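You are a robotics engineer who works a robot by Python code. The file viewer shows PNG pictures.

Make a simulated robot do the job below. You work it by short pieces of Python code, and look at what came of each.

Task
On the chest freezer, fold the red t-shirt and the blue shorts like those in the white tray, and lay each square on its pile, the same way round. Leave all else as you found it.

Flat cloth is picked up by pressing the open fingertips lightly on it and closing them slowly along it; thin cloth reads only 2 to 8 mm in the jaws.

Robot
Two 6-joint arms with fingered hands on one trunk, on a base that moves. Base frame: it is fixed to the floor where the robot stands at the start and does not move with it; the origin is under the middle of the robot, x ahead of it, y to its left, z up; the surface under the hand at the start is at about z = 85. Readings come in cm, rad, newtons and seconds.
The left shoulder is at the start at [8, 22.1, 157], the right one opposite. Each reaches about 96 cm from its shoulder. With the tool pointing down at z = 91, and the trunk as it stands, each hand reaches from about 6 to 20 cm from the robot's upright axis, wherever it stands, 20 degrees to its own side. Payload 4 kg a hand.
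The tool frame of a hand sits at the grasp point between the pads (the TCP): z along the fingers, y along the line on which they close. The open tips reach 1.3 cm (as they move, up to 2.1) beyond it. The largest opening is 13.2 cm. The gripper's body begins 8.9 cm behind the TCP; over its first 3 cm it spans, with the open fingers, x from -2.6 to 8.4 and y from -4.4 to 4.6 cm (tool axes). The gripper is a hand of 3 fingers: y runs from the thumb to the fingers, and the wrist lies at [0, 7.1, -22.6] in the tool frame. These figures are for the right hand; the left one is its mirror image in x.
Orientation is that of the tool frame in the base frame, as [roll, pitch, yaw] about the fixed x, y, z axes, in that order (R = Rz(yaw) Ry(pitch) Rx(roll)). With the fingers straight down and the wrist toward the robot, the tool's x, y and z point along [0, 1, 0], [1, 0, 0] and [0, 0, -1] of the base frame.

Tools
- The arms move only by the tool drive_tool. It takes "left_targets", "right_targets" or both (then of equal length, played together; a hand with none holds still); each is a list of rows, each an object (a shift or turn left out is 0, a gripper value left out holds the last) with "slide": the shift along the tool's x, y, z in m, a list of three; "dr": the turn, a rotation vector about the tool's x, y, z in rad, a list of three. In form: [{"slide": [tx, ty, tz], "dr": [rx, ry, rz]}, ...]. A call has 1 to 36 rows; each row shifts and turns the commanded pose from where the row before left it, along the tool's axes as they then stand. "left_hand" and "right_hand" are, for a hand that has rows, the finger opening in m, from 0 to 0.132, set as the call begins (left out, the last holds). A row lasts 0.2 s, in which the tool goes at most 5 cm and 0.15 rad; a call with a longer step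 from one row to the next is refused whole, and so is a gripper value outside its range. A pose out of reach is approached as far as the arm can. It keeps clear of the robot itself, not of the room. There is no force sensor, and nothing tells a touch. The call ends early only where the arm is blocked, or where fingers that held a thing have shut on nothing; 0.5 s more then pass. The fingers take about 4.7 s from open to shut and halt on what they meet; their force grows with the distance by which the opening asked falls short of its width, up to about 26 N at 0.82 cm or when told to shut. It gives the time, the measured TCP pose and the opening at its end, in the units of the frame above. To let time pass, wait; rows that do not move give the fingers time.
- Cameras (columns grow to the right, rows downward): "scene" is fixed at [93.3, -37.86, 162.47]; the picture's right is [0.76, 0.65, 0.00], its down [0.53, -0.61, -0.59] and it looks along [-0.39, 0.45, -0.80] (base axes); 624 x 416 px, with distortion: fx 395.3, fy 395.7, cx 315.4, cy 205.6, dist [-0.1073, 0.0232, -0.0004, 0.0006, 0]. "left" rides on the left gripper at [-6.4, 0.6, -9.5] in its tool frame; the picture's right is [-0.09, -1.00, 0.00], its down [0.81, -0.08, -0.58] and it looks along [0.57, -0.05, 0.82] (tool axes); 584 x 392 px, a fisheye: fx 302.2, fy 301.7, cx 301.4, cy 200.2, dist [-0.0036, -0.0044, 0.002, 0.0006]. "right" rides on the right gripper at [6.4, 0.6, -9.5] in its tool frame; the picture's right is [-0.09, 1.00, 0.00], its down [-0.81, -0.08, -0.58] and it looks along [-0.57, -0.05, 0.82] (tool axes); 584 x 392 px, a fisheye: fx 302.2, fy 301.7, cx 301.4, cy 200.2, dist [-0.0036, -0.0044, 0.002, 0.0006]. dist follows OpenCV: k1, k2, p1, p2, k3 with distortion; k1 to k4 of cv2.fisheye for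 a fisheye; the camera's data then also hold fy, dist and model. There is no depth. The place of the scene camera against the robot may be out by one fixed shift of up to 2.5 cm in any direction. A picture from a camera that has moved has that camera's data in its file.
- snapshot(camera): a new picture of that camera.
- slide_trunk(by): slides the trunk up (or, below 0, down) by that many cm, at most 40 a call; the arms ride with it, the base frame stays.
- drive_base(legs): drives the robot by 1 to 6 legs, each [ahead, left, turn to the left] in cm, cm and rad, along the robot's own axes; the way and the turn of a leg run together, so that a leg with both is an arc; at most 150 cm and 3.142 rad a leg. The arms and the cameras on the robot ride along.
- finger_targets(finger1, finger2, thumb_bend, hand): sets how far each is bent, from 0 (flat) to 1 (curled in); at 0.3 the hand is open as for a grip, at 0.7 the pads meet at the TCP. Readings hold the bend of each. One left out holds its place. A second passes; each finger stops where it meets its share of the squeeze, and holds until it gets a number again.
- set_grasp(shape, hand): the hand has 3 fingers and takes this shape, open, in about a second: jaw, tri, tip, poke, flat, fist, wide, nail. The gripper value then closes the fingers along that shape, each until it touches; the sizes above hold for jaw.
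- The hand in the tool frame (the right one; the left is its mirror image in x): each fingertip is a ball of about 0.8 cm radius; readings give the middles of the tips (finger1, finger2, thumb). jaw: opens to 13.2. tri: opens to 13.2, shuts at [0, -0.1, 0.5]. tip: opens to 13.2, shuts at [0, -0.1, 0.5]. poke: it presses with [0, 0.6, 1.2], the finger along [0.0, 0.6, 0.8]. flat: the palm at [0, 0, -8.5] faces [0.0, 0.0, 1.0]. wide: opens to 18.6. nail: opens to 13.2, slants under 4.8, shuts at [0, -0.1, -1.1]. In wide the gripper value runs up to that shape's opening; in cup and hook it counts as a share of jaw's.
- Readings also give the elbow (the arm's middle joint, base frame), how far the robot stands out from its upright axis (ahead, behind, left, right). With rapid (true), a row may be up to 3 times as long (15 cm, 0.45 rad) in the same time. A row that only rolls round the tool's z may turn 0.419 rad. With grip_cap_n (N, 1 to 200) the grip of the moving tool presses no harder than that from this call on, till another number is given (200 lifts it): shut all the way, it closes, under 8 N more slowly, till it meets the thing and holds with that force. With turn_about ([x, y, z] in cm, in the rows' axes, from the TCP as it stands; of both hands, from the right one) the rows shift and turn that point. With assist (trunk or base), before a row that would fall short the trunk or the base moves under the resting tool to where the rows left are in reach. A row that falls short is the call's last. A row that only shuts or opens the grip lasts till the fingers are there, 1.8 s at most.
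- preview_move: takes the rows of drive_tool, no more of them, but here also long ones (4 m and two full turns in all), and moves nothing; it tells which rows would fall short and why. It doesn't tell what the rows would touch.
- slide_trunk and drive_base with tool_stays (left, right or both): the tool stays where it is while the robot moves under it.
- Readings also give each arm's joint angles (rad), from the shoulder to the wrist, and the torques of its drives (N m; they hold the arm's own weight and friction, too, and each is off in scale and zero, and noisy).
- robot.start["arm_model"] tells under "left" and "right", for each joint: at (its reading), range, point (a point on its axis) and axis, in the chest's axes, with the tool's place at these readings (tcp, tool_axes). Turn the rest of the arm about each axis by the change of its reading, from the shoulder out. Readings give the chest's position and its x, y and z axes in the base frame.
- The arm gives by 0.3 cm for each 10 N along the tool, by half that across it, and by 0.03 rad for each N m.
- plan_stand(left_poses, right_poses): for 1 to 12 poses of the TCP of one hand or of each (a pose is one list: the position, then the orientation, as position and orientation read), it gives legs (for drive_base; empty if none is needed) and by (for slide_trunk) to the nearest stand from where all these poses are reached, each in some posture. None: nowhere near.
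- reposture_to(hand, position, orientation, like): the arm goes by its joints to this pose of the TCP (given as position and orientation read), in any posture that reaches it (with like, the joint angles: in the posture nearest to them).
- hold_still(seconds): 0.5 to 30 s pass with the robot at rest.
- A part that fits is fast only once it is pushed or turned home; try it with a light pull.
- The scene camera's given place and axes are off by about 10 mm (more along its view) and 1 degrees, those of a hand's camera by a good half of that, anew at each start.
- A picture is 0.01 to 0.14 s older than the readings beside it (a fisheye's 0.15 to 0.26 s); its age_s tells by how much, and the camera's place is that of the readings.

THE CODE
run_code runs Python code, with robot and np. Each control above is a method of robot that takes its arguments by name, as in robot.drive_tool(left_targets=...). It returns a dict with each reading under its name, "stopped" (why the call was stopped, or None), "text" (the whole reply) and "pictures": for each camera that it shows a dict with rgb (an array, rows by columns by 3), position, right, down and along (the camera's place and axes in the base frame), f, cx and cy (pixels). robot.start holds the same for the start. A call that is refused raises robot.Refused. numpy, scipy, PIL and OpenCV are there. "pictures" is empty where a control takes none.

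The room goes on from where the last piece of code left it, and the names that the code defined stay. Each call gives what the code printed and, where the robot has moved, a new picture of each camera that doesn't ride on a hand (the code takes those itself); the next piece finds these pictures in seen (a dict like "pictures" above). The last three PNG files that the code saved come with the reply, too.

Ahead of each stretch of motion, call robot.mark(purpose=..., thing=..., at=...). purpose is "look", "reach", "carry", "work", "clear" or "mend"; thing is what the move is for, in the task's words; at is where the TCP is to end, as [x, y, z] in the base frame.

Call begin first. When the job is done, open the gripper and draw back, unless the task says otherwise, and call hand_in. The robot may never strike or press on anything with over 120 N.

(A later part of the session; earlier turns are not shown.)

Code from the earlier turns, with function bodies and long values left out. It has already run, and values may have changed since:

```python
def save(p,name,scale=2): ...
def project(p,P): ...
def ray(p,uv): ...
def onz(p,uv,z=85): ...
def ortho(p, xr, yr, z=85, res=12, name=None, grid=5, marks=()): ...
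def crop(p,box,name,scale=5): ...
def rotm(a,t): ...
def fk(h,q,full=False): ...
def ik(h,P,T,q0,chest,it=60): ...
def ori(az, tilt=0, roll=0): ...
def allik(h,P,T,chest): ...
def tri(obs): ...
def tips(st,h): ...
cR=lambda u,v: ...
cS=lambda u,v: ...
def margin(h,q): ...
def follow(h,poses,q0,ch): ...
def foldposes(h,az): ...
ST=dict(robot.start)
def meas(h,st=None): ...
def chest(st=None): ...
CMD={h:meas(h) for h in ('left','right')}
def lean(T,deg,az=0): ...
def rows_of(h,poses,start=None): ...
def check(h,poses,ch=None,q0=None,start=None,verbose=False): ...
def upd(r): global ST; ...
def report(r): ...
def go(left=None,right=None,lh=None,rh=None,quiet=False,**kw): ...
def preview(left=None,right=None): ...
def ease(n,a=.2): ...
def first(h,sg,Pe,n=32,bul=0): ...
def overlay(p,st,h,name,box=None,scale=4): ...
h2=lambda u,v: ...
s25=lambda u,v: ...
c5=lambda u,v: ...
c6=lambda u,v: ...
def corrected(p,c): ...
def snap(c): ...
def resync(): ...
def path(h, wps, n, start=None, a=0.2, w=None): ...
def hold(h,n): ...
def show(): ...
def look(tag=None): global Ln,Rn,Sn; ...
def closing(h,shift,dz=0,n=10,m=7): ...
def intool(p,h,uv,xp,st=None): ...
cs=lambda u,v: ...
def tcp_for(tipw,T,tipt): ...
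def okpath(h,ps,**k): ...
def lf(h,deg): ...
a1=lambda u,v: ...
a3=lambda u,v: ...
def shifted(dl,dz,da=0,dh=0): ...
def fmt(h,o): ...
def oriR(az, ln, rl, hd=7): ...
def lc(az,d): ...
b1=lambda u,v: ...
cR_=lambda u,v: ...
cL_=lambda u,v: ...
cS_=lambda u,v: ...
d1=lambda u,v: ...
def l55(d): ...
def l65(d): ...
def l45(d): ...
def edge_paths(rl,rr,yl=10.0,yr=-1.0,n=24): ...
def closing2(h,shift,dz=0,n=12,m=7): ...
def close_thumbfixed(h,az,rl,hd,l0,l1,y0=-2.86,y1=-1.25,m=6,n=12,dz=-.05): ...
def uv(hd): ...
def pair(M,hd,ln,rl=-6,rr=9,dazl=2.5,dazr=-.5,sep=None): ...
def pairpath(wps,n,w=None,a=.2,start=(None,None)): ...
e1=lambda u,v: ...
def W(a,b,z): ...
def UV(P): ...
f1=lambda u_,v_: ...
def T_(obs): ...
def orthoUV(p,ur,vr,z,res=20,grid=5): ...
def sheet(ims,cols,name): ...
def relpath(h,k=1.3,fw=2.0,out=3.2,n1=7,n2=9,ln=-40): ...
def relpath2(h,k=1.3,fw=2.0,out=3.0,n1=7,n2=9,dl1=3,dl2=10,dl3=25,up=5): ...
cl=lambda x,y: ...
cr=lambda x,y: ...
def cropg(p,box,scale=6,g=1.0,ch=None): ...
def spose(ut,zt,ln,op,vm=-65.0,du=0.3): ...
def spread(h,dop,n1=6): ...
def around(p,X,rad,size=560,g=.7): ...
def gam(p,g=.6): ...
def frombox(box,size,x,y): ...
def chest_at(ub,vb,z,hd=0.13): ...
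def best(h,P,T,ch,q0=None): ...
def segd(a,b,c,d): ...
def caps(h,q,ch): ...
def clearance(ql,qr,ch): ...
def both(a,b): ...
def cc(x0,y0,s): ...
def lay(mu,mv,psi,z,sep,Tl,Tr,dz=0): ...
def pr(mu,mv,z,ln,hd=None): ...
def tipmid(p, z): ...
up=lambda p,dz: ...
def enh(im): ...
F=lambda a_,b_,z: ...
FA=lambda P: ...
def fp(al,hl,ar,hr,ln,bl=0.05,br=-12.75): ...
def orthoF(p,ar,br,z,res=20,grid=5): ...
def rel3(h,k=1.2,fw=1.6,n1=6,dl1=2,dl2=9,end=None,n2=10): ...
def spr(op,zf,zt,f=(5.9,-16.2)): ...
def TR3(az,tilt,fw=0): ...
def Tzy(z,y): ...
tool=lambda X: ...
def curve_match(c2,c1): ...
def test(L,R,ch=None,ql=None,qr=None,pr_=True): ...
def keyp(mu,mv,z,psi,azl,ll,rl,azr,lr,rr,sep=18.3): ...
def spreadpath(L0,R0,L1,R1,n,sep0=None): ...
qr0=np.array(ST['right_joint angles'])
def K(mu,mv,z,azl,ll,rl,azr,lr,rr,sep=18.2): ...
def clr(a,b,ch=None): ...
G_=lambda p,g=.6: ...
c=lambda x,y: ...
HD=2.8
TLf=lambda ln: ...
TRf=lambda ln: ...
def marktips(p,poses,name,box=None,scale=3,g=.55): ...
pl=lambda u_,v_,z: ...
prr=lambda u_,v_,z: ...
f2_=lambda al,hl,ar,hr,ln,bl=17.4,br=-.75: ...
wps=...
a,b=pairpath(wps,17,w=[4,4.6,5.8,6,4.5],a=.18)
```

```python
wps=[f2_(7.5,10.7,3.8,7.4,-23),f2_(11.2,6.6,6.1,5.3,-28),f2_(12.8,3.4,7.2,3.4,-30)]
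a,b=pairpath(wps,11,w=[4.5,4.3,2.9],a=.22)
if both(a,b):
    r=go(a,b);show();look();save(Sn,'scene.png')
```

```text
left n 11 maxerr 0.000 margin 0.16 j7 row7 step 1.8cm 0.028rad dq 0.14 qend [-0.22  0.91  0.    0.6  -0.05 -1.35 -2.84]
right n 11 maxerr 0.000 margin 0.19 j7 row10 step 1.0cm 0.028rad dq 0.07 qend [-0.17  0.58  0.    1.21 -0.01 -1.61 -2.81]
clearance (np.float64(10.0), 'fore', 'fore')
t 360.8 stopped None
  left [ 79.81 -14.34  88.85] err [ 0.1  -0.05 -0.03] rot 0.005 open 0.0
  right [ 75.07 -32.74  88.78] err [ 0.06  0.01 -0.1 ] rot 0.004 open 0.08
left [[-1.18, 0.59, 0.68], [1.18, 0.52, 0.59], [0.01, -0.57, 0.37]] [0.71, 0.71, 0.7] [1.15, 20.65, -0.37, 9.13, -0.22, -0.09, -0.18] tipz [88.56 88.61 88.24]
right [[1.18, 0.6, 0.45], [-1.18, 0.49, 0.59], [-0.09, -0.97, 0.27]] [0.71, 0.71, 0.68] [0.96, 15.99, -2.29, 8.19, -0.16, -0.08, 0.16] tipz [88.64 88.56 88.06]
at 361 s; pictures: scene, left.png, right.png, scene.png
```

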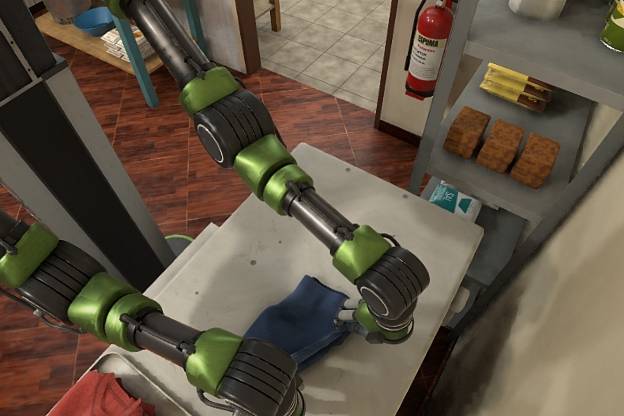

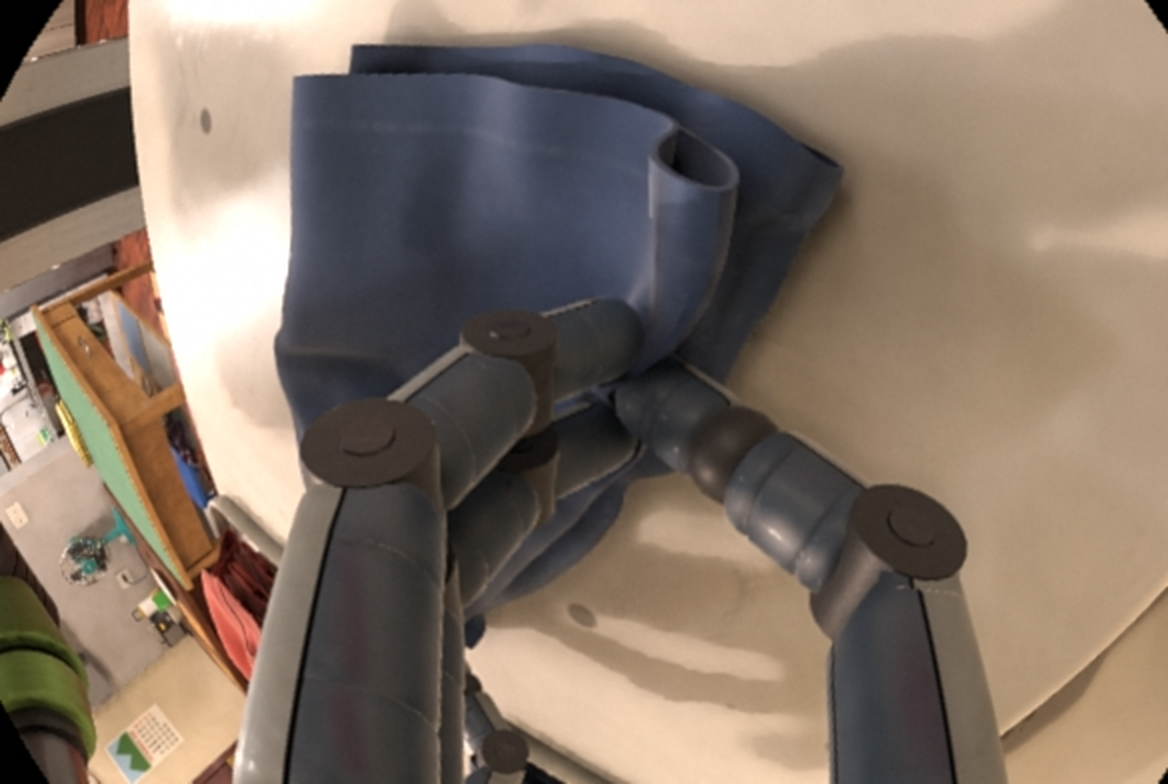

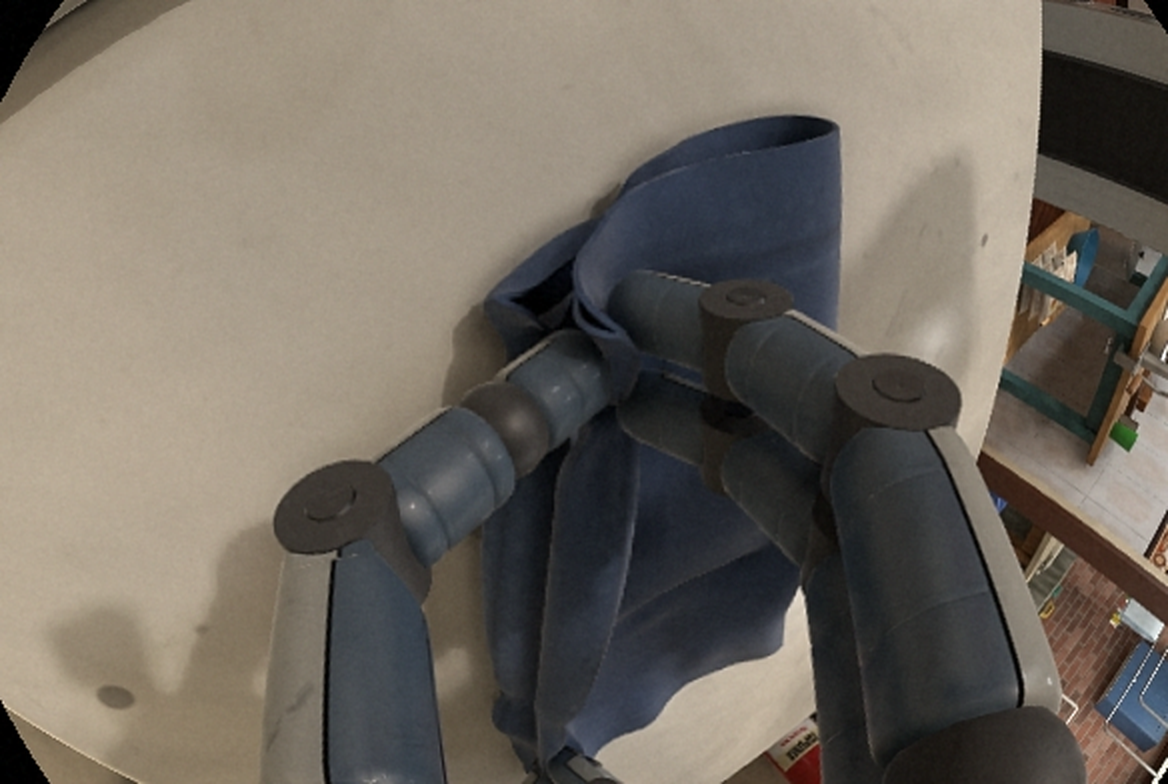

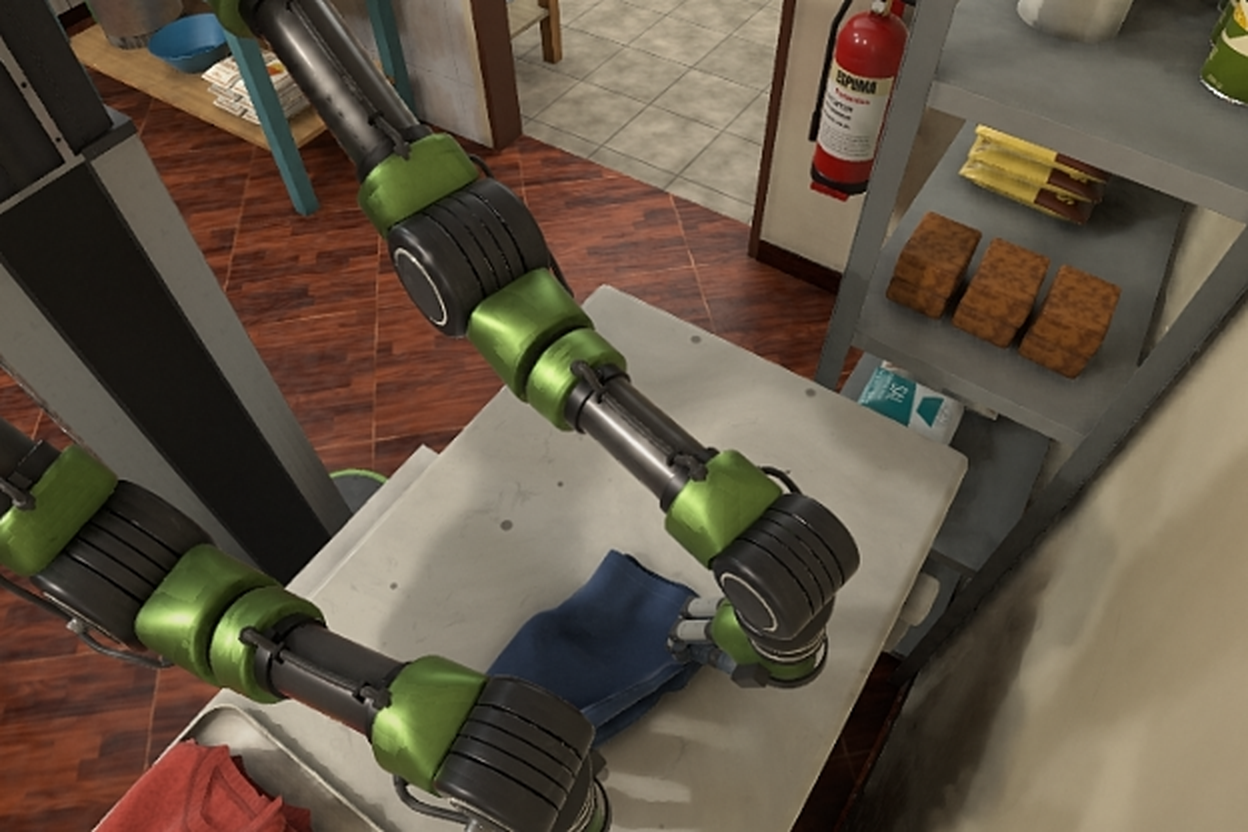

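```python
a0,b0=pairpath([f2_(13.3,3.2,7.4,3.2,-29,17.9,-.4)],3)
sv=dict(CMD);CMD['left'],CMD['right']=a0[-1],b0[-1]
a=rel3('left',fw=1.3,dl1=4,dl2=11,end=(F(8,17,97),oriR(HD+192,0,-5,HD)));b=rel3('right',end=(F(7,-4,97),oriR(HD+140,0,7,HD)))
CMD.update(sv)
if both(a0+a,b0+b):
    go(a0,b0)
    robot.mark(purpose='clear',thing='blue shorts',at=list(map(float,b[-1][0])))
    r=go(a,b,3.1,3.1,grip_cap_n=200);look();show()
    sheet([orthoF(gam(p),(-8,20),(-7,27),86.2,12) for p in (Sn,Ln,Rn)],3,'a.png')
```

```text
left n 23 maxerr 0.000 margin 0.15 j7 row2 step 1.6cm 0.064rad dq 0.13 qend [-0.29  0.4   0.    1.73 -0.19 -1.48 -2.74]
right n 23 maxerr 0.000 margin 0.19 j7 row0 step 1.5cm 0.117rad dq 0.11 qend [-0.23  0.36  0.    1.81 -0.47 -1.72 -2.28]
clearance (np.float64(8.7), 'fore', 'fore')
t 362.2 stopped None
  left [ 80.23 -13.78  88.67] err [ 0.05 -0.02 -0.01] rot 0.002 open 0.0
  right [ 75.24 -32.36  88.6 ] err [ 0.06  0.03 -0.08] rot 0.002 open 0.08
t 367.3 stopped None
  left [ 74.74 -14.96  97.02] err [-0.03 -0.01  0.02] rot 0.002 open 3.17
  right [ 74.87 -36.08  96.86] err [ 0.07 -0.1  -0.14] rot 0.004 open 3.09
left [[-1.23, 2.39, 0.49], [1.25, 2.39, 0.53], [0.03, -2.45, 0.43]] [0.61, 0.61, 0.61] [-0.31, 15.06, -0.78, 8.75, -0.23, 0.51, 0.0] tipz [96.47 96.64 96.55]
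right [[1.17, 2.35, 0.53], [-1.25, 2.35, 0.45], [-0.05, -2.38, 0.32]] [0.61, 0.6, 0.61] [0.41, 12.42, -1.32, 6.87, -0.2, 0.31, 0.05] tipz [96.4  96.7  96.37]
at 367 s; pictures: scene, left.png, right.png, a.png
```

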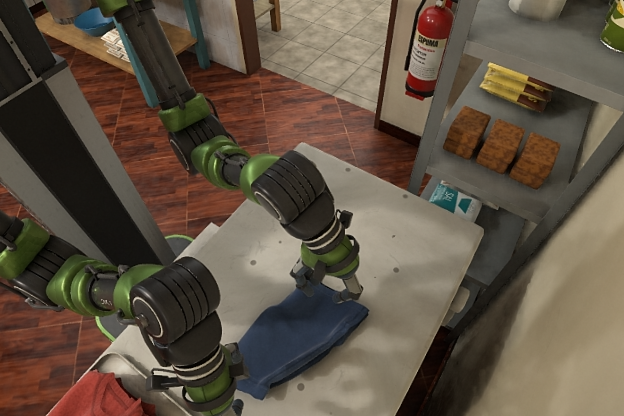

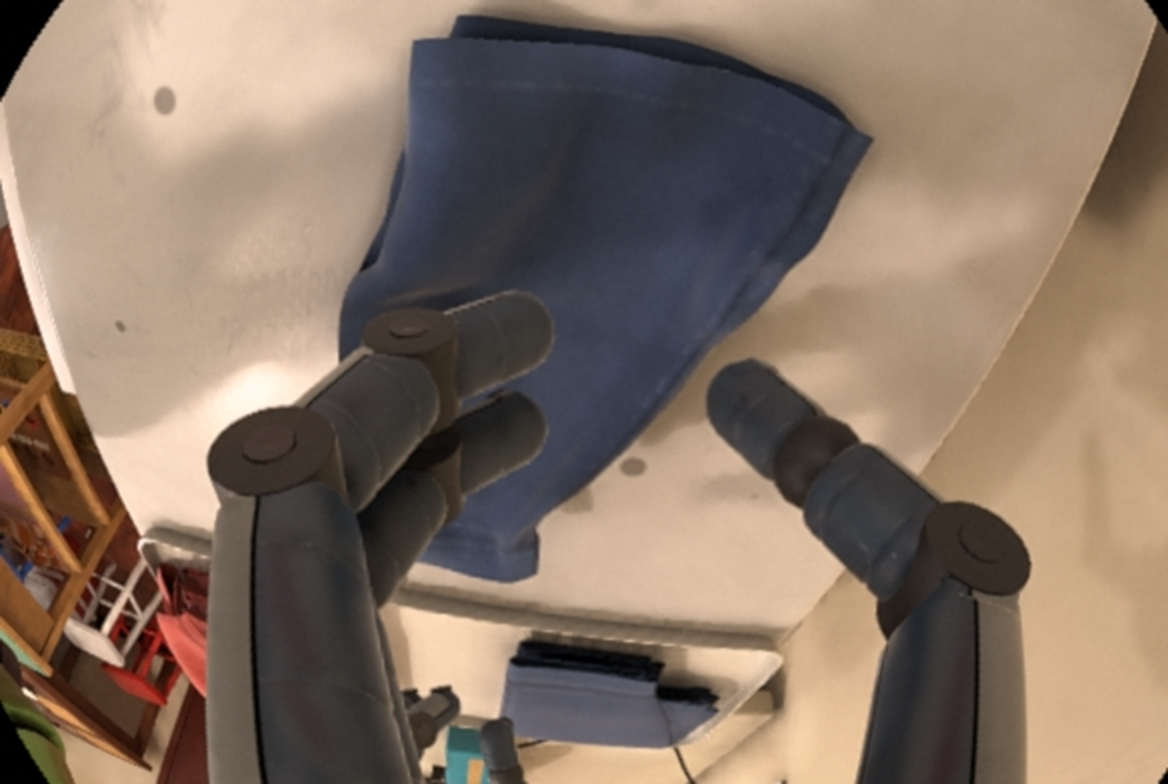

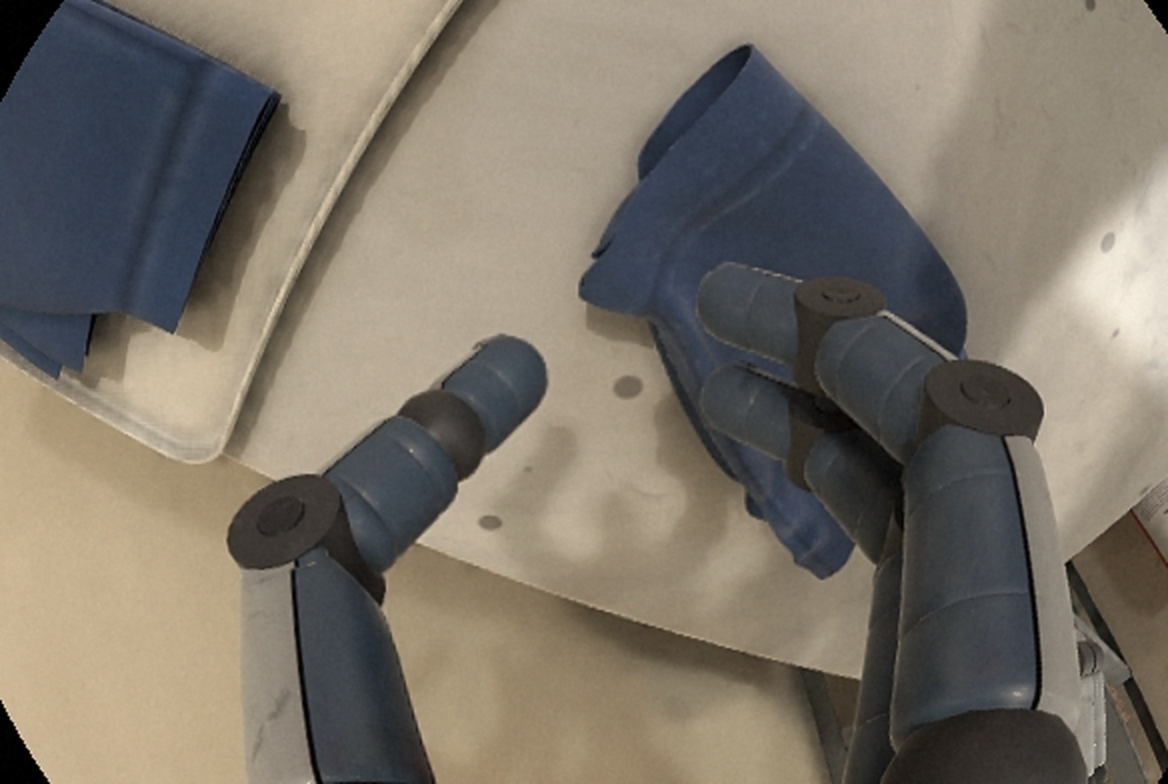

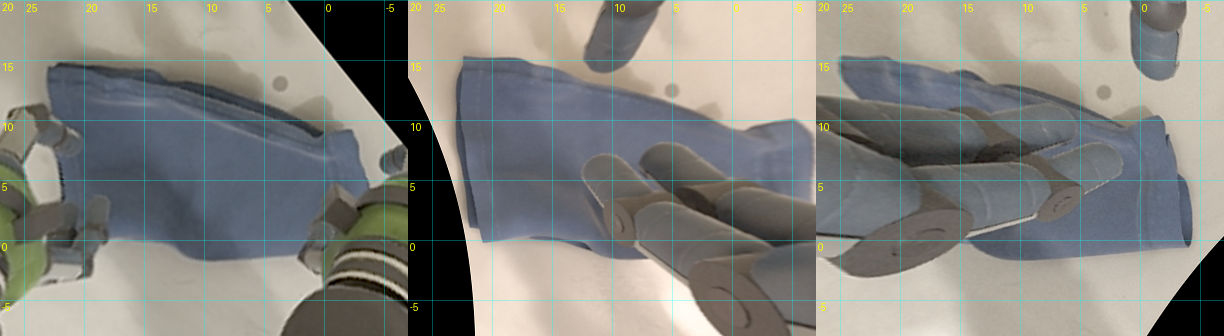

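```python
for n,obs in [('waist corner',[(Rn,h2(581,293)),(Ln,h2(535,575)),(Sn,h2(520,792))]),('waist corner RL',[(Rn,h2(581,293)),(Ln,h2(535,575))]),('wb base',[(Rn,h2(650,318)),(Ln,h2(538,528))]),('A hem',[(Ln,h2(873,139)),(Rn,h2(822,578)),(Sn,h2(737,617))]),
  ('pile waist far',[(Rn,h2(175,333)),(Ln,h2(660,681))]),('pile waist near',[(Rn,h2(276,93)),(Ln,h2(513,659))])]:
    X,e=tri(obs);print(n,np.round(FA(X),1),np.round(UV(X),1),e)
cropg(Rn,(270,10,500,200),5,.55).save('a.png');cropg(Sn,(225,270,385,416),7,.55).save('b.png');cropg(Ln,(160,0,450,300),3,.55).save('c.png')
```

```text
waist corner [ 9.3 -2.3 88.4] [ 71.7 -44.3  88.4] [3.5, 2.6, 2.4]
waist corner RL [ 9.6 -2.4 88.2] [ 71.9 -44.4  88.2] [0.8, 0.5]
wb base [ 9.   0.6 87.4] [ 71.6 -41.4  87.4] [1.0, 0.8]
A hem [14.4 22.5 87.7] [ 78.9 -20.   87.7] [2.5, 1.1, 0.7]
pile waist far [ 21.2 -14.1  87.7] [ 82.5 -57.1  87.7] [0.3, 0.2]
pile waist near [ 10.5 -14.9  87.3] [ 71.8 -56.9  87.3] [1.2, 0.5]
at 367 s; pictures: a.png, b.png, c.png
```

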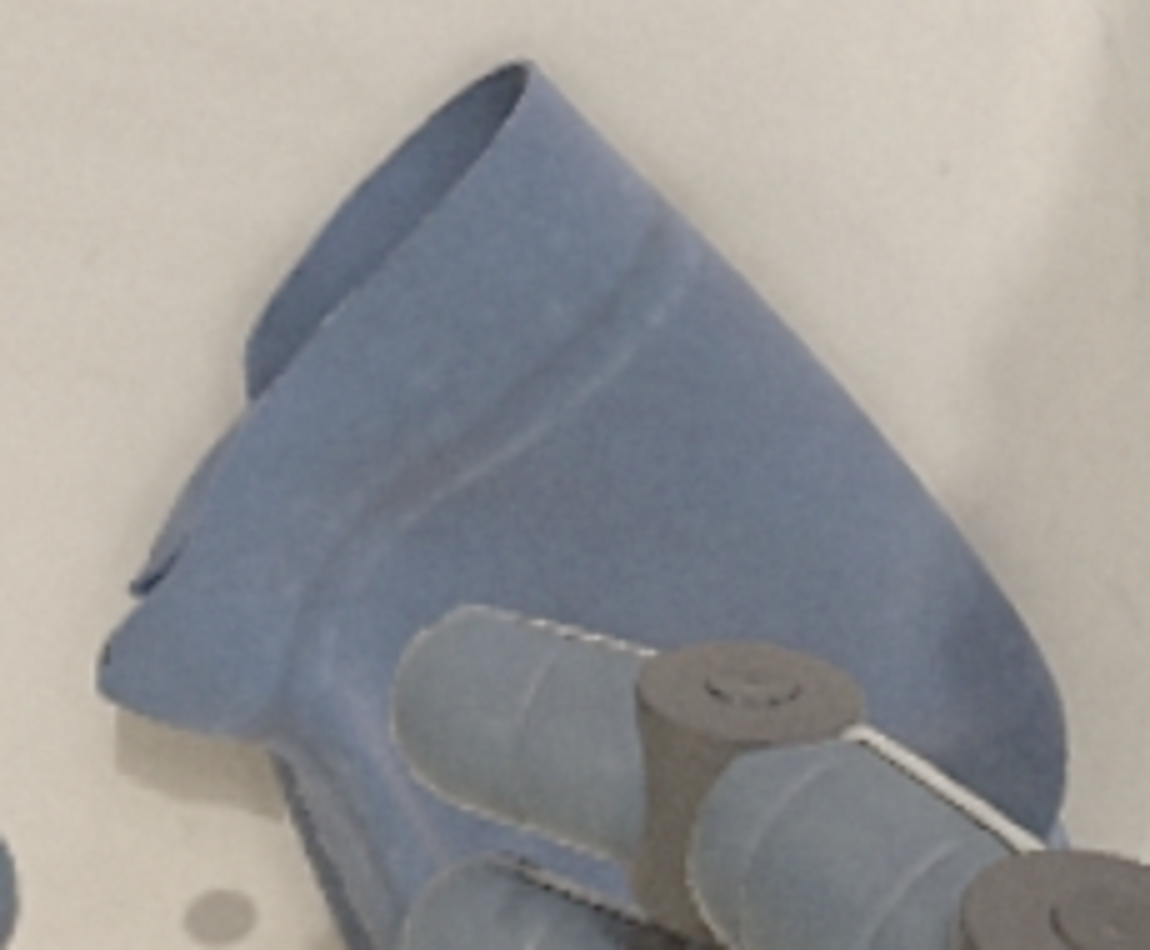

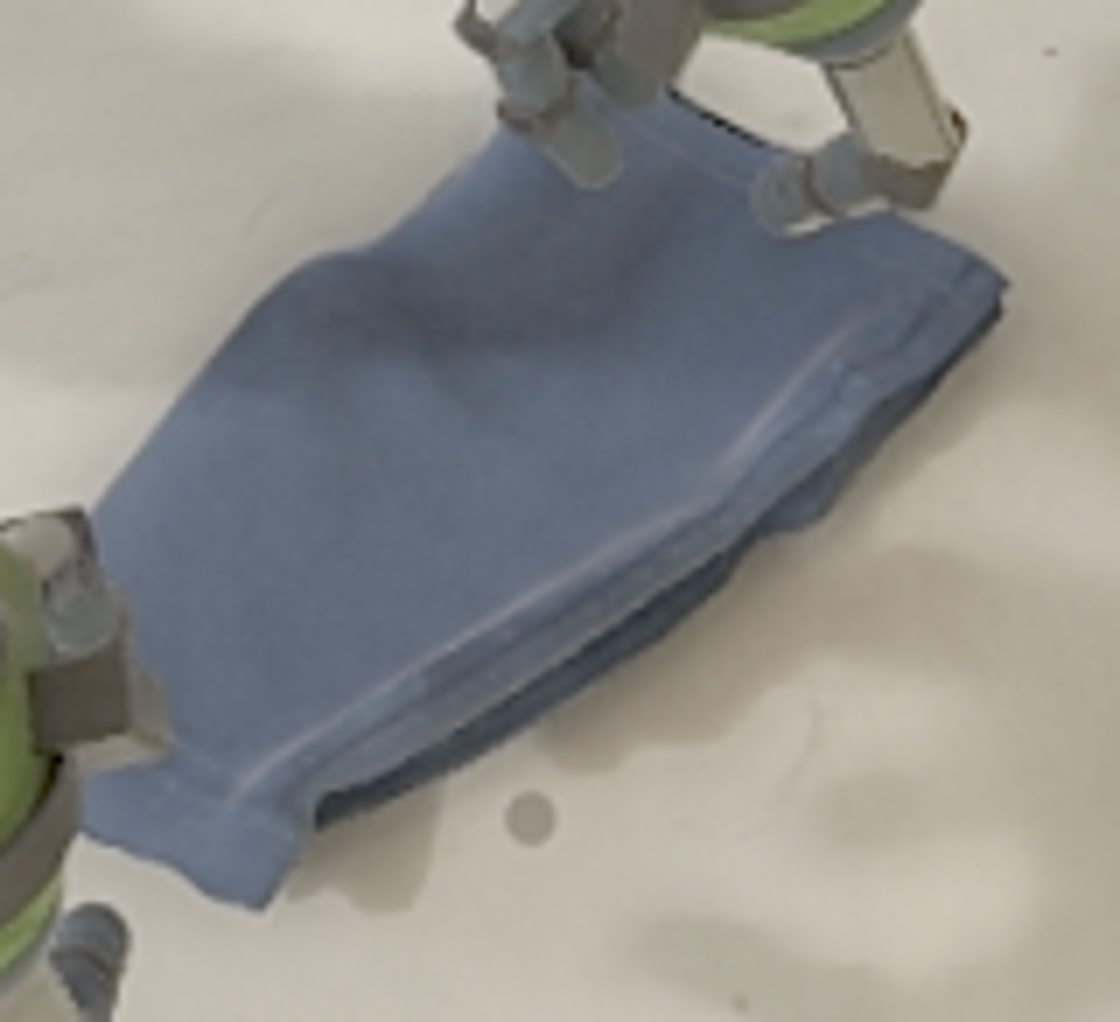

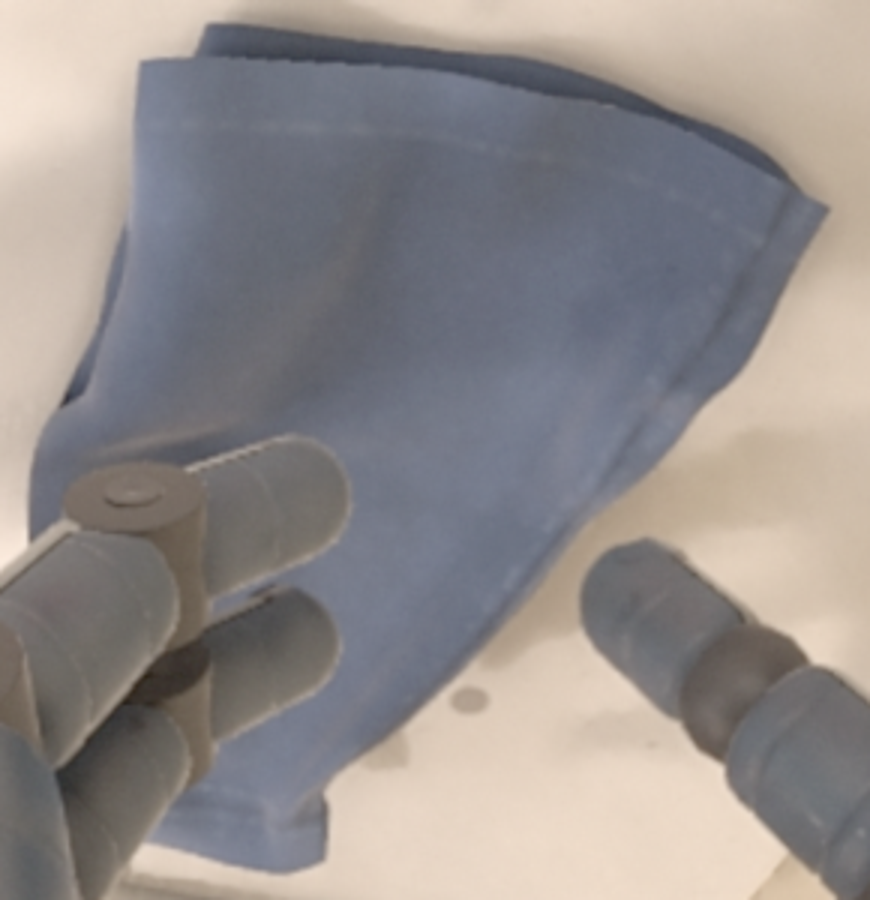

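```python
c=lambda x,y:np.array([270+x/5,10+y/5])
print('A edge',np.round([FA(onz(Rn,c(*q),87.8)[0]) for q in [(528,80),(480,160),(330,315),(250,400),(200,520)]],1))
print('B edge',np.round([FA(onz(Rn,c(*q),85.4)[0]) for q in [(500,62),(400,165),(300,275),(247,350)]],1))
print('fold',np.round([FA(onz(Rn,c(*q),86.6)[0]) for q in [(530,62),(700,240),(900,460),(1060,700)]],1))
b_=ST['robot x, y, heading'];ub,vb,_=UV(np.array([b_[0],b_[1],0]));print(ub,vb)
TP=lambda rl,az=0,ln=0:oriR(HD+90+az,ln,rl,HD)
for cz in (146,152,157):
    ch=chest_at(ub,vb,cz,b_[2]);print(cz)
    R_=(tcp_for(F(5.5,.6,86.2),TP(6),[0,2.85,.5]),TP(6))
    for rl in (-15,-25):
        T_=oriR(HD+192,5,rl,HD);test((tcp_for(F(.3,10.5,86.4),T_,[0,2.4,.5]),T_),R_,ch=ch,qr=qr0)
    for nm,p,rl,ln in [('lift',W(69,-43,114.5),0,0),('lift',W(69,-43,114.5),0,8),('hang',W(78,-61,114.5),0,0),('hang',W(78,-61,114.5),0,8),('far',W(78,-72.5,103),5,0),('far',W(78,-72.5,103),5,8),('end',W(78,-59,91.5),-40,0),('out',W(78,-53,94),-35,0)]:
        q,e,m=best('right',p,oriR(98,ln,rl,7.8),ch,qr0);print('    ',nm,ln,round(e,3),np.round(m[0],2),m[1]+1,q)
```

```text
A edge [[-0.2 -4.3 87.8]
 [ 1.  -3.9 87.8]
 [ 3.8 -3.8 87.8]
 [ 5.3 -3.7 87.8]
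 [ 6.9 -3.  87.8]]
B edge [[-0.4 -4.  85.4]
 [ 1.6 -3.9 85.4]
 [ 3.8 -3.7 85.4]
 [ 5.1 -3.4 85.4]]
fold [[-0.6 -4.1 86.6]
 [-0.8 -0.5 86.6]
 [-1.3  4.6 86.6]
 [-1.5 11.1 86.6]]
10.03121846166545 -31.91669087130341
146
   True L e0.000 m0.53 j7 R e0.000 m0.23 j6 (np.float64(5.2), 'wrist', 'fore')
   True L e0.000 m0.44 j7 R e0.000 m0.23 j6 (np.float64(7.4), 'tips', 'knuckles')
     lift 0 0.354 0.0 6 [-0.36  0.65  0.    1.62 -0.94 -2.01 -1.86]
     lift 8 0.273 0.0 6 [-0.37  0.58  0.    1.74 -0.94 -2.01 -1.79]
     hang 0 0.0 0.02 6 [-0.01  0.78  0.    1.35 -0.78 -1.99 -1.96]
     hang 8 0.0 0.07 6 [-0.01  0.7   0.    1.5  -0.76 -1.94 -1.9 ]
     far 0 0.0 0.34 6 [ 0.21  0.72  0.    1.12 -0.6  -1.67 -1.91]
     far 8 0.0 0.39 6 [ 0.23  0.63  0.    1.29 -0.56 -1.62 -1.87]
     end 0 0.086 0.25 4 [-0.25  0.72  0.    0.53 -1.32 -1.73 -1.21]
     out 0 0.054 0.21 4 [-0.32  0.8   0.    0.5  -1.22 -1.79 -1.21]
152
   True L e0.000 m0.57 j7 R e0.000 m0.40 j6 (np.float64(5.2), 'wrist', 'fore')
   True L e0.000 m0.42 j7 R e0.000 m0.40 j6 (np.float64(7.4), 'tips', 'knuckles')
     lift 0 0.239 0.0 6 [-0.35  0.57  0.    1.57 -0.85 -2.01 -1.73]
     lift 8 0.156 0.0 6 [-0.37  0.49  0.    1.68 -0.86 -2.01 -1.66]
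     hang 0 0.0 0.11 6 [-0.01  0.72  0.    1.28 -0.75 -1.89 -1.86]
     hang 8 0.0 0.17 6 [-0.01  0.63  0.    1.44 -0.73 -1.84 -1.81]
     far 0 0.0 0.47 6 [ 0.21  0.71  0.    0.98 -0.59 -1.54 -1.82]
     far 8 0.0 0.52 6 [ 0.23  0.6   0.    1.16 -0.57 -1.49 -1.78]
     end 0 0.208 0.15 4 [-0.25  0.71  0.    0.43 -1.28 -1.71 -1.09]
     out 0 0.164 0.15 4 [-0.32  0.76  0.    0.43 -1.18 -1.75 -1.11]
157
   True L e0.000 m0.64 j7 R e0.000 m0.31 j4 (np.float64(5.2), 'wrist', 'fore')
   True L e0.000 m0.40 j7 R e0.000 m0.31 j4 (np.float64(7.4), 'tips', 'knuckles')
     lift 0 0.131 0.0 6 [-0.35  0.51  0.    1.5  -0.79 -2.01 -1.62]
     lift 8 0.048 0.0 6 [-0.37  0.43  0.    1.62 -0.8  -2.01 -1.55]
     hang 0 0.0 0.2 6 [-0.01  0.68  0.    1.21 -0.72 -1.81 -1.78]
     hang 8 0.0 0.26 6 [-0.01  0.58  0.    1.36 -0.71 -1.75 -1.73]
     far 0 0.0 0.52 4 [ 0.21  0.72  0.    0.8  -0.6  -1.41 -1.73]
     far 8 0.0 0.64 6 [ 0.23  0.6   0.    1.02 -0.58 -1.37 -1.7 ]
     end 0 0.309 0.15 4 [-0.25  0.66  0.    0.43 -1.26 -1.69 -1.04]
     out 0 0.263 -0.11 4 [-0.32  0.83  0.    0.18 -1.16 -1.65 -0.93]
at 367 s; pictures: none, as the robot has not moved
```

```python
for vb_ in (-32,-25):
  for cz in (138,143,148):
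    ch=chest_at(ub,vb_,cz,b_[2]);s=''
    for nm,p,az,rl,ln in [('hang',W(78,-61,113.5),98,5,0),('far',W(78,-72.5,103),98,5,0),('e30',W(78,-59,91.5),98,-30,0),('e30,8',W(78,-59,91.5),98,-30,8),('e40,8',W(78,-59,91.5),98,-40,8),('e35,15',W(78,-59,91.5),98,-35,15),('out',W(78,-53,93),98,-28,8)]:
        q,e,m=best('right',p,oriR(az,ln,rl,7.8),ch,qr0);s+=' | %s %.2f/%.2fj%d'%(nm,e,m[0],m[1]+1)
    print(vb_,cz,s)
ch=chest_at(ub,vb,148,b_[2])
for p,az,rl,ln in [(W(69,-43,100),95,8,0),(W(70,-43,107),98,12,0),(W(73,-46,112),100,12,0),(W(76,-51,114.5),100,10,0),(W(78,-56,114.5),98,6,0),(W(73,-46,112),110,12,5)]:
    q,e,m=best('right',p,oriR(az,ln,rl,7.8),ch,qr0);print(UV(p),'%.2f/%.2fj%d'%(e,m[0],m[1]+1))
```

```text
-32 138  | hang 0.13/0.00j6 | far 0.00/0.18j6 | e30 0.00/0.25j6 | e30,8 0.00/0.32j6 | e40,8 0.00/0.30j6 | e35,15 0.00/0.39j6 | out 0.00/0.23j6
-32 143  | hang 0.04/0.00j6 | far 0.00/0.28j6 | e30 0.00/0.29j4 | e30,8 0.00/0.38j6 | e40,8 0.00/0.33j4 | e35,15 0.00/0.43j6 | out 0.00/0.29j6
-32 148  | hang 0.00/0.05j6 | far 0.00/0.38j6 | e30 0.06/-0.25j4 | e30,8 0.00/0.26j4 | e40,8 0.06/-0.25j4 | e35,15 0.00/0.37j4 | out 0.00/0.26j4
-25 138  | hang 0.04/0.00j6 | far 0.00/0.28j6 | e30 0.00/0.35j6 | e30,8 0.00/0.43j6 | e40,8 0.00/0.41j6 | e35,15 0.00/0.51j6 | out 0.00/0.32j6
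-25 143  | hang 0.00/0.04j6 | far 0.00/0.38j6 | e30 0.00/0.40j4 | e30,8 0.00/0.48j6 | e40,8 0.00/0.45j6 | e35,15 0.00/0.54j6 | out 0.00/0.38j6
-25 148  | hang 0.00/0.12j6 | far 0.00/0.48j6 | e30 0.02/0.01j4 | e30,8 0.00/0.38j4 | e40,8 0.01/-0.12j4 | e35,15 0.00/0.48j4 | out 0.00/0.45j4
[ 69. -43. 100.] 0.02/0.00j6
[ 70. -43. 107.] 0.15/0.00j6
[ 73. -46. 112.] 0.16/0.00j6
[ 76.  -51.  114.5] 0.11/0.00j6
[ 78.  -56.  114.5] 0.02/0.00j6
[ 73. -46. 112.] 0.00/0.00j6
at 367 s; pictures: none, as the robot has not moved
```

```python
ch=chest_at(ub,vb,157,b_[2])
for p,az,rl,ln in [(W(69,-42,100),95,8,0),(W(70,-42,107),100,12,3),(W(73,-46,112),103,12,4),(W(76,-51,114.5),102,10,2),(W(78,-56,114.5),98,6,0)]:
    q,e,m=best('right',p,oriR(az,ln,rl,7.8),ch,qr0);print(UV(p),'%.2f/%.2fj%d'%(e,m[0],m[1]+1))
TLp=oriR(HD+192,3,-14,HD)
pressL=(tcp_for(F(.6,10.3,86.75),TLp,[0,2.4,.5]),TLp)
pinR=(tcp_for(F(5.2,.2,86.15),TP(6),[0,2.9,.5]),TP(6))
print(np.round([FA(pressL[0]+TLp@np.array(t)) for t in ST['left_fingertips']],1))
test(pressL,pinR,ch=ch,qr=qr0);test(CMD['left'],CMD['right'],ch=ch)
```

```text
[ 69. -42. 100.] 0.00/0.19j6
[ 70. -42. 107.] 0.00/0.12j6
[ 73. -46. 112.] 0.00/0.11j6
[ 76.  -51.  114.5] 0.00/0.11j6
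[ 78.  -56.  114.5] 0.00/0.15j6
[[ 0.4 11.5 86.5]
 [ 0.9  9.1 87. ]
 [ 5.3 11.3 86.8]]
   True L e0.000 m0.61 j7 R e0.000 m0.35 j4 (np.float64(4.4), 'wrist', 'fore')
   True L e0.000 m0.38 j7 R e0.000 m0.76 j6 (np.float64(8.8), 'fore', 'fore')
at 367 s; pictures: none, as the robot has not moved
```

```python
TLp=oriR(HD+192,3,-12,HD)
pressL=(tcp_for(F(.7,9.8,86.6),TLp,[0,2.4,.5]),TLp)
robot.mark(purpose='reach',thing='blue shorts (waistband)',at=list(map(float,pinR[0])))
r=robot.slide_trunk(by=157-ST['chest position'][2],tool_stays='both');upd(r);print(r['stopped'],ST['chest position'],meas('left')[0]-CMD['left'][0],meas('right')[0]-CMD['right'][0]);resync()
a,b=pairpath([up((pressL,pinR),5.2)],10)
if both(a,b):
    go(a,b,3.1,4.3);robot.hold_still(seconds=.5);look();show()
    marktips(Rn,[('right',pinR)],'a.png',(150,0,450,260),4)
```

```text
None [14.67, -29.99, 156.95] [ 0.03 -0.06 -0.05] [ 0.02 -0.07 -0.2 ]
left n 10 maxerr 0.000 margin 0.38 j7 row0 step 1.2cm 0.017rad dq 0.03 qend [-0.4   0.18  0.    1.31 -0.27 -0.8  -2.41]
right n 10 maxerr 0.000 margin 0.39 j6 row9 step 0.7cm 0.109rad dq 0.11 qend [-0.28  0.43  0.    0.96 -0.55 -1.62 -1.17]
clearance (np.float64(3.5), 'wrist', 'fore')
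t 373.1 stopped None
  left [ 70.2  -21.73  92.33] err [0.08 0.04 0.03] rot 0.005 open 3.17
  right [ 73.   -34.81  91.64] err [ 0.06 -0.01  0.1 ] rot 0.007 open 4.24
left [[-1.23, 2.39, 0.49], [1.25, 2.39, 0.53], [0.03, -2.45, 0.43]] [0.61, 0.61, 0.61] [-0.13, 11.42, -0.59, 9.01, -0.21, 0.51, 0.0] tipz [91.57 92.05 91.94]
right [[1.22, 2.91, 0.51], [-1.16, 2.97, 0.57], [-0.06, -2.98, 0.41]] [0.57, 0.57, 0.57] [0.23, 13.34, -1.72, 6.59, -0.26, -0.31, 0.11] tipz [91.45 91.39 90.91]
at 374 s; pictures: scene, left.png, right.png, a.png
```

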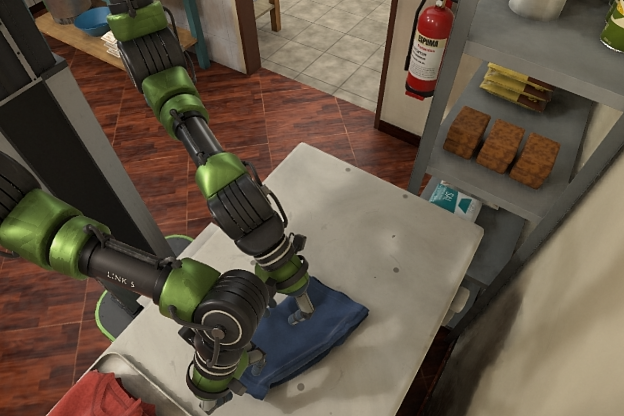

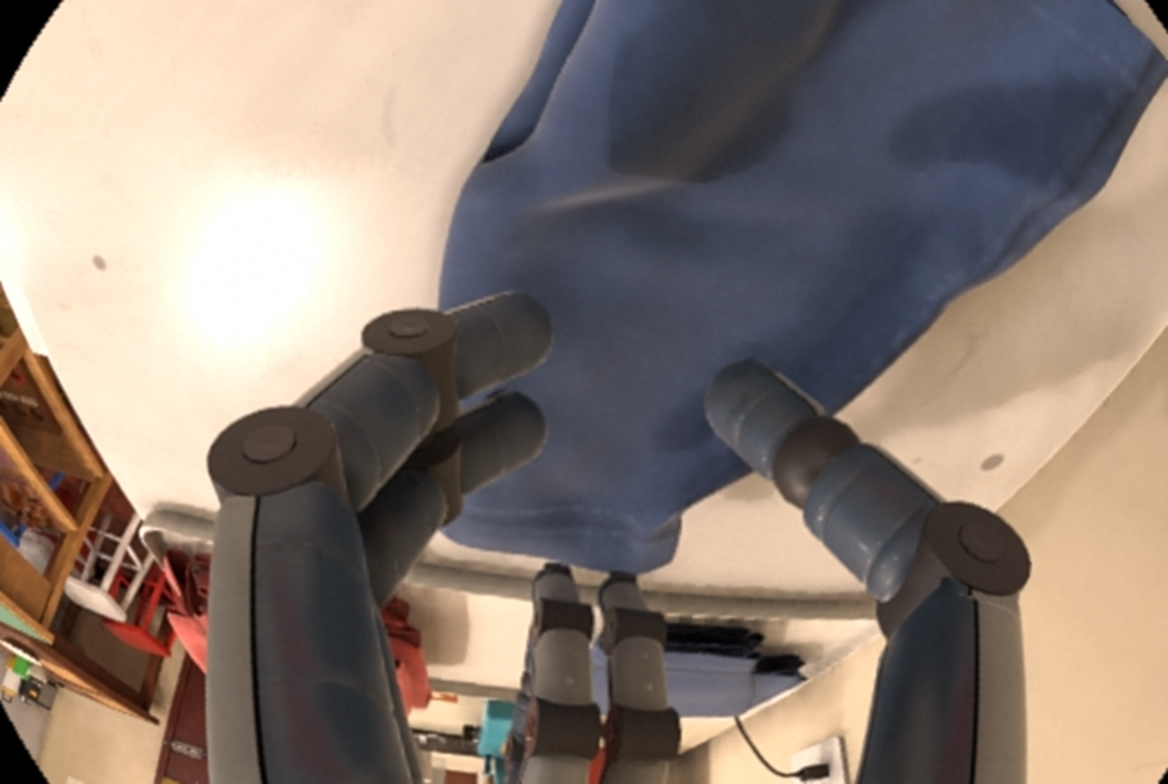

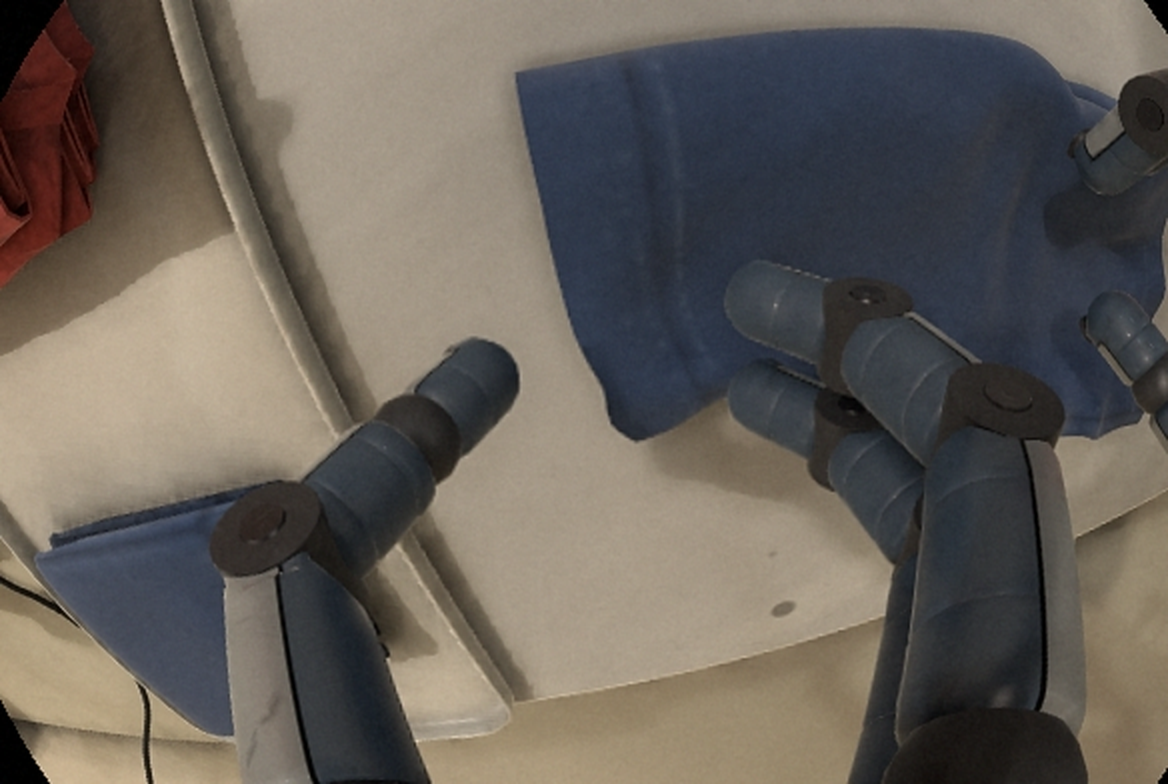

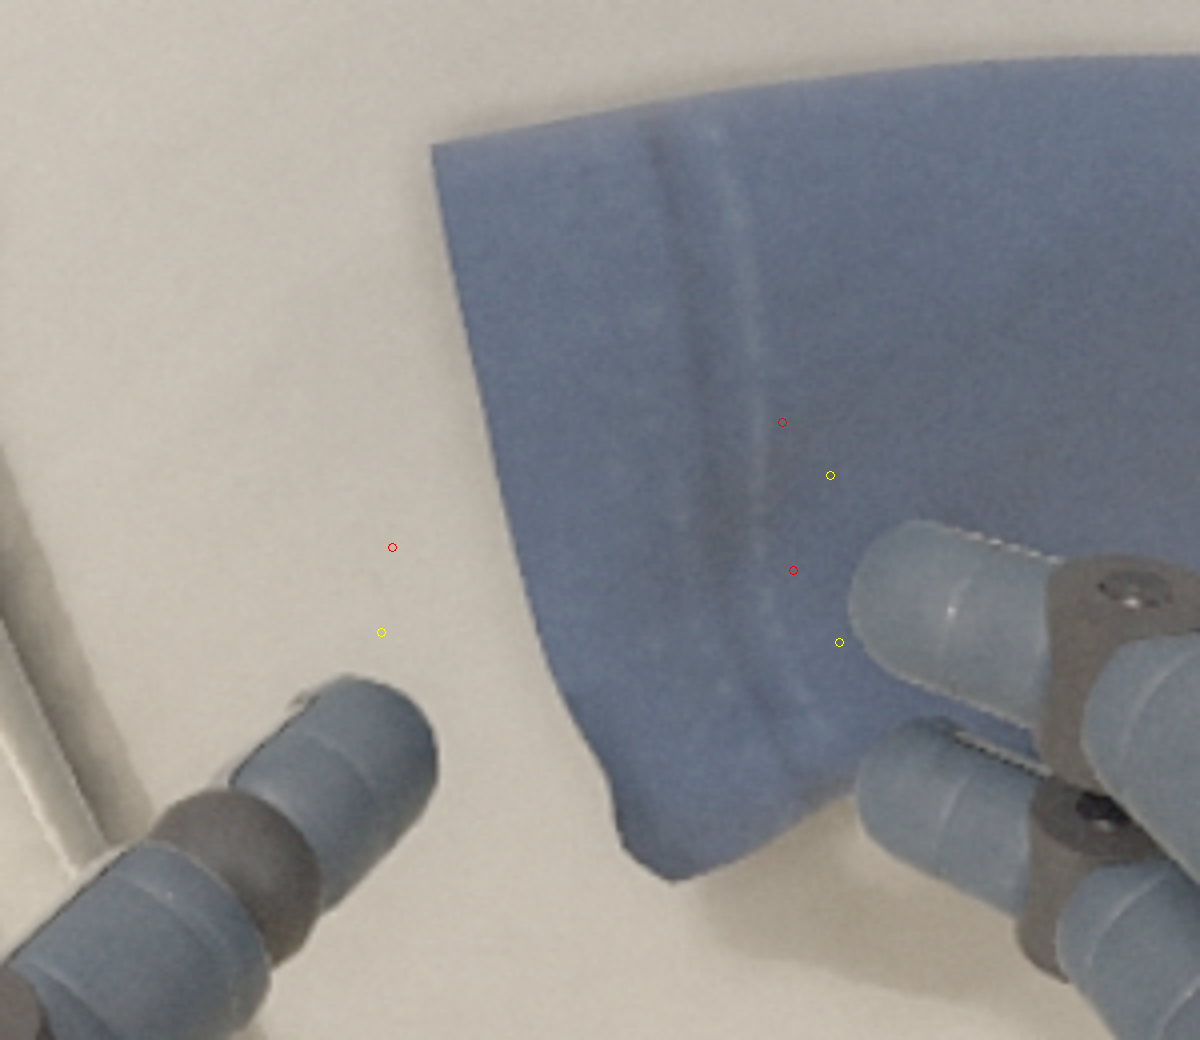

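```python
pressL=(tcp_for(F(0.0,9.8,86.55),TLp,[0,2.4,.5]),TLp)
FM=F(5.4,-.1,86.2)
pinR=(tcp_for(FM,TP(5,4),[0,2.94,.54]),TP(5,4))
a,b=pairpath([up((pressL,pinR),2.5),(pressL,pinR)],8)
if both(a,b):
    robot.mark(purpose='work',thing='blue shorts (press the centre fold, take the waistband)',at=list(map(float,pinR[0])))
    go(a,b);show();look()
    print([np.round(FA(t),1) for t in tips(ST,'left')],[np.round(FA(t),1) for t in tips(ST,'right')])
```

```text
left n 8 maxerr 0.000 margin 0.59 j7 row0 step 0.9cm 0.000rad dq 0.04 qend [-0.41  0.2   0.    1.12 -0.33 -0.64 -2.33]
right n 8 maxerr 0.000 margin 0.37 j4 row7 step 0.8cm 0.022rad dq 0.06 qend [-0.28  0.52  0.    0.65 -0.59 -1.4  -1.1 ]
clearance (np.float64(3.5), 'wrist', 'fore')
t 375.6 stopped None
  left [ 69.43 -21.82  87.15] err [ 0.01 -0.02  0.1 ] rot 0.005 open 3.17
  right [ 73.44 -35.07  86.72] err [0.08 0.04 0.24] rot 0.006 open 4.29
left [[-1.23, 2.39, 0.49], [1.25, 2.39, 0.53], [0.03, -2.45, 0.43]] [0.61, 0.61, 0.61] [0.07, 11.71, -0.68, 8.25, -0.26, 0.41, -0.01] tipz [86.39 86.87 86.76]
right [[1.22, 2.91, 0.51], [-1.23, 2.89, 0.46], [-0.06, -2.98, 0.41]] [0.57, 0.57, 0.57] [-0.03, 12.48, -1.66, 4.86, -0.12, -0.21, 0.13] tipz [86.48 86.54 86.04]
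[array([-0.2, 11. , 86.4]), array([ 0.3,  8.6, 86.9]), array([ 4.8, 10.8, 86.8])] [array([ 4.3, -0.2, 86.5]), array([ 6.7, -0. , 86.5]), array([ 6. , -5.9, 86. ])]
at 376 s; pictures: scene, left.png, right.png
```

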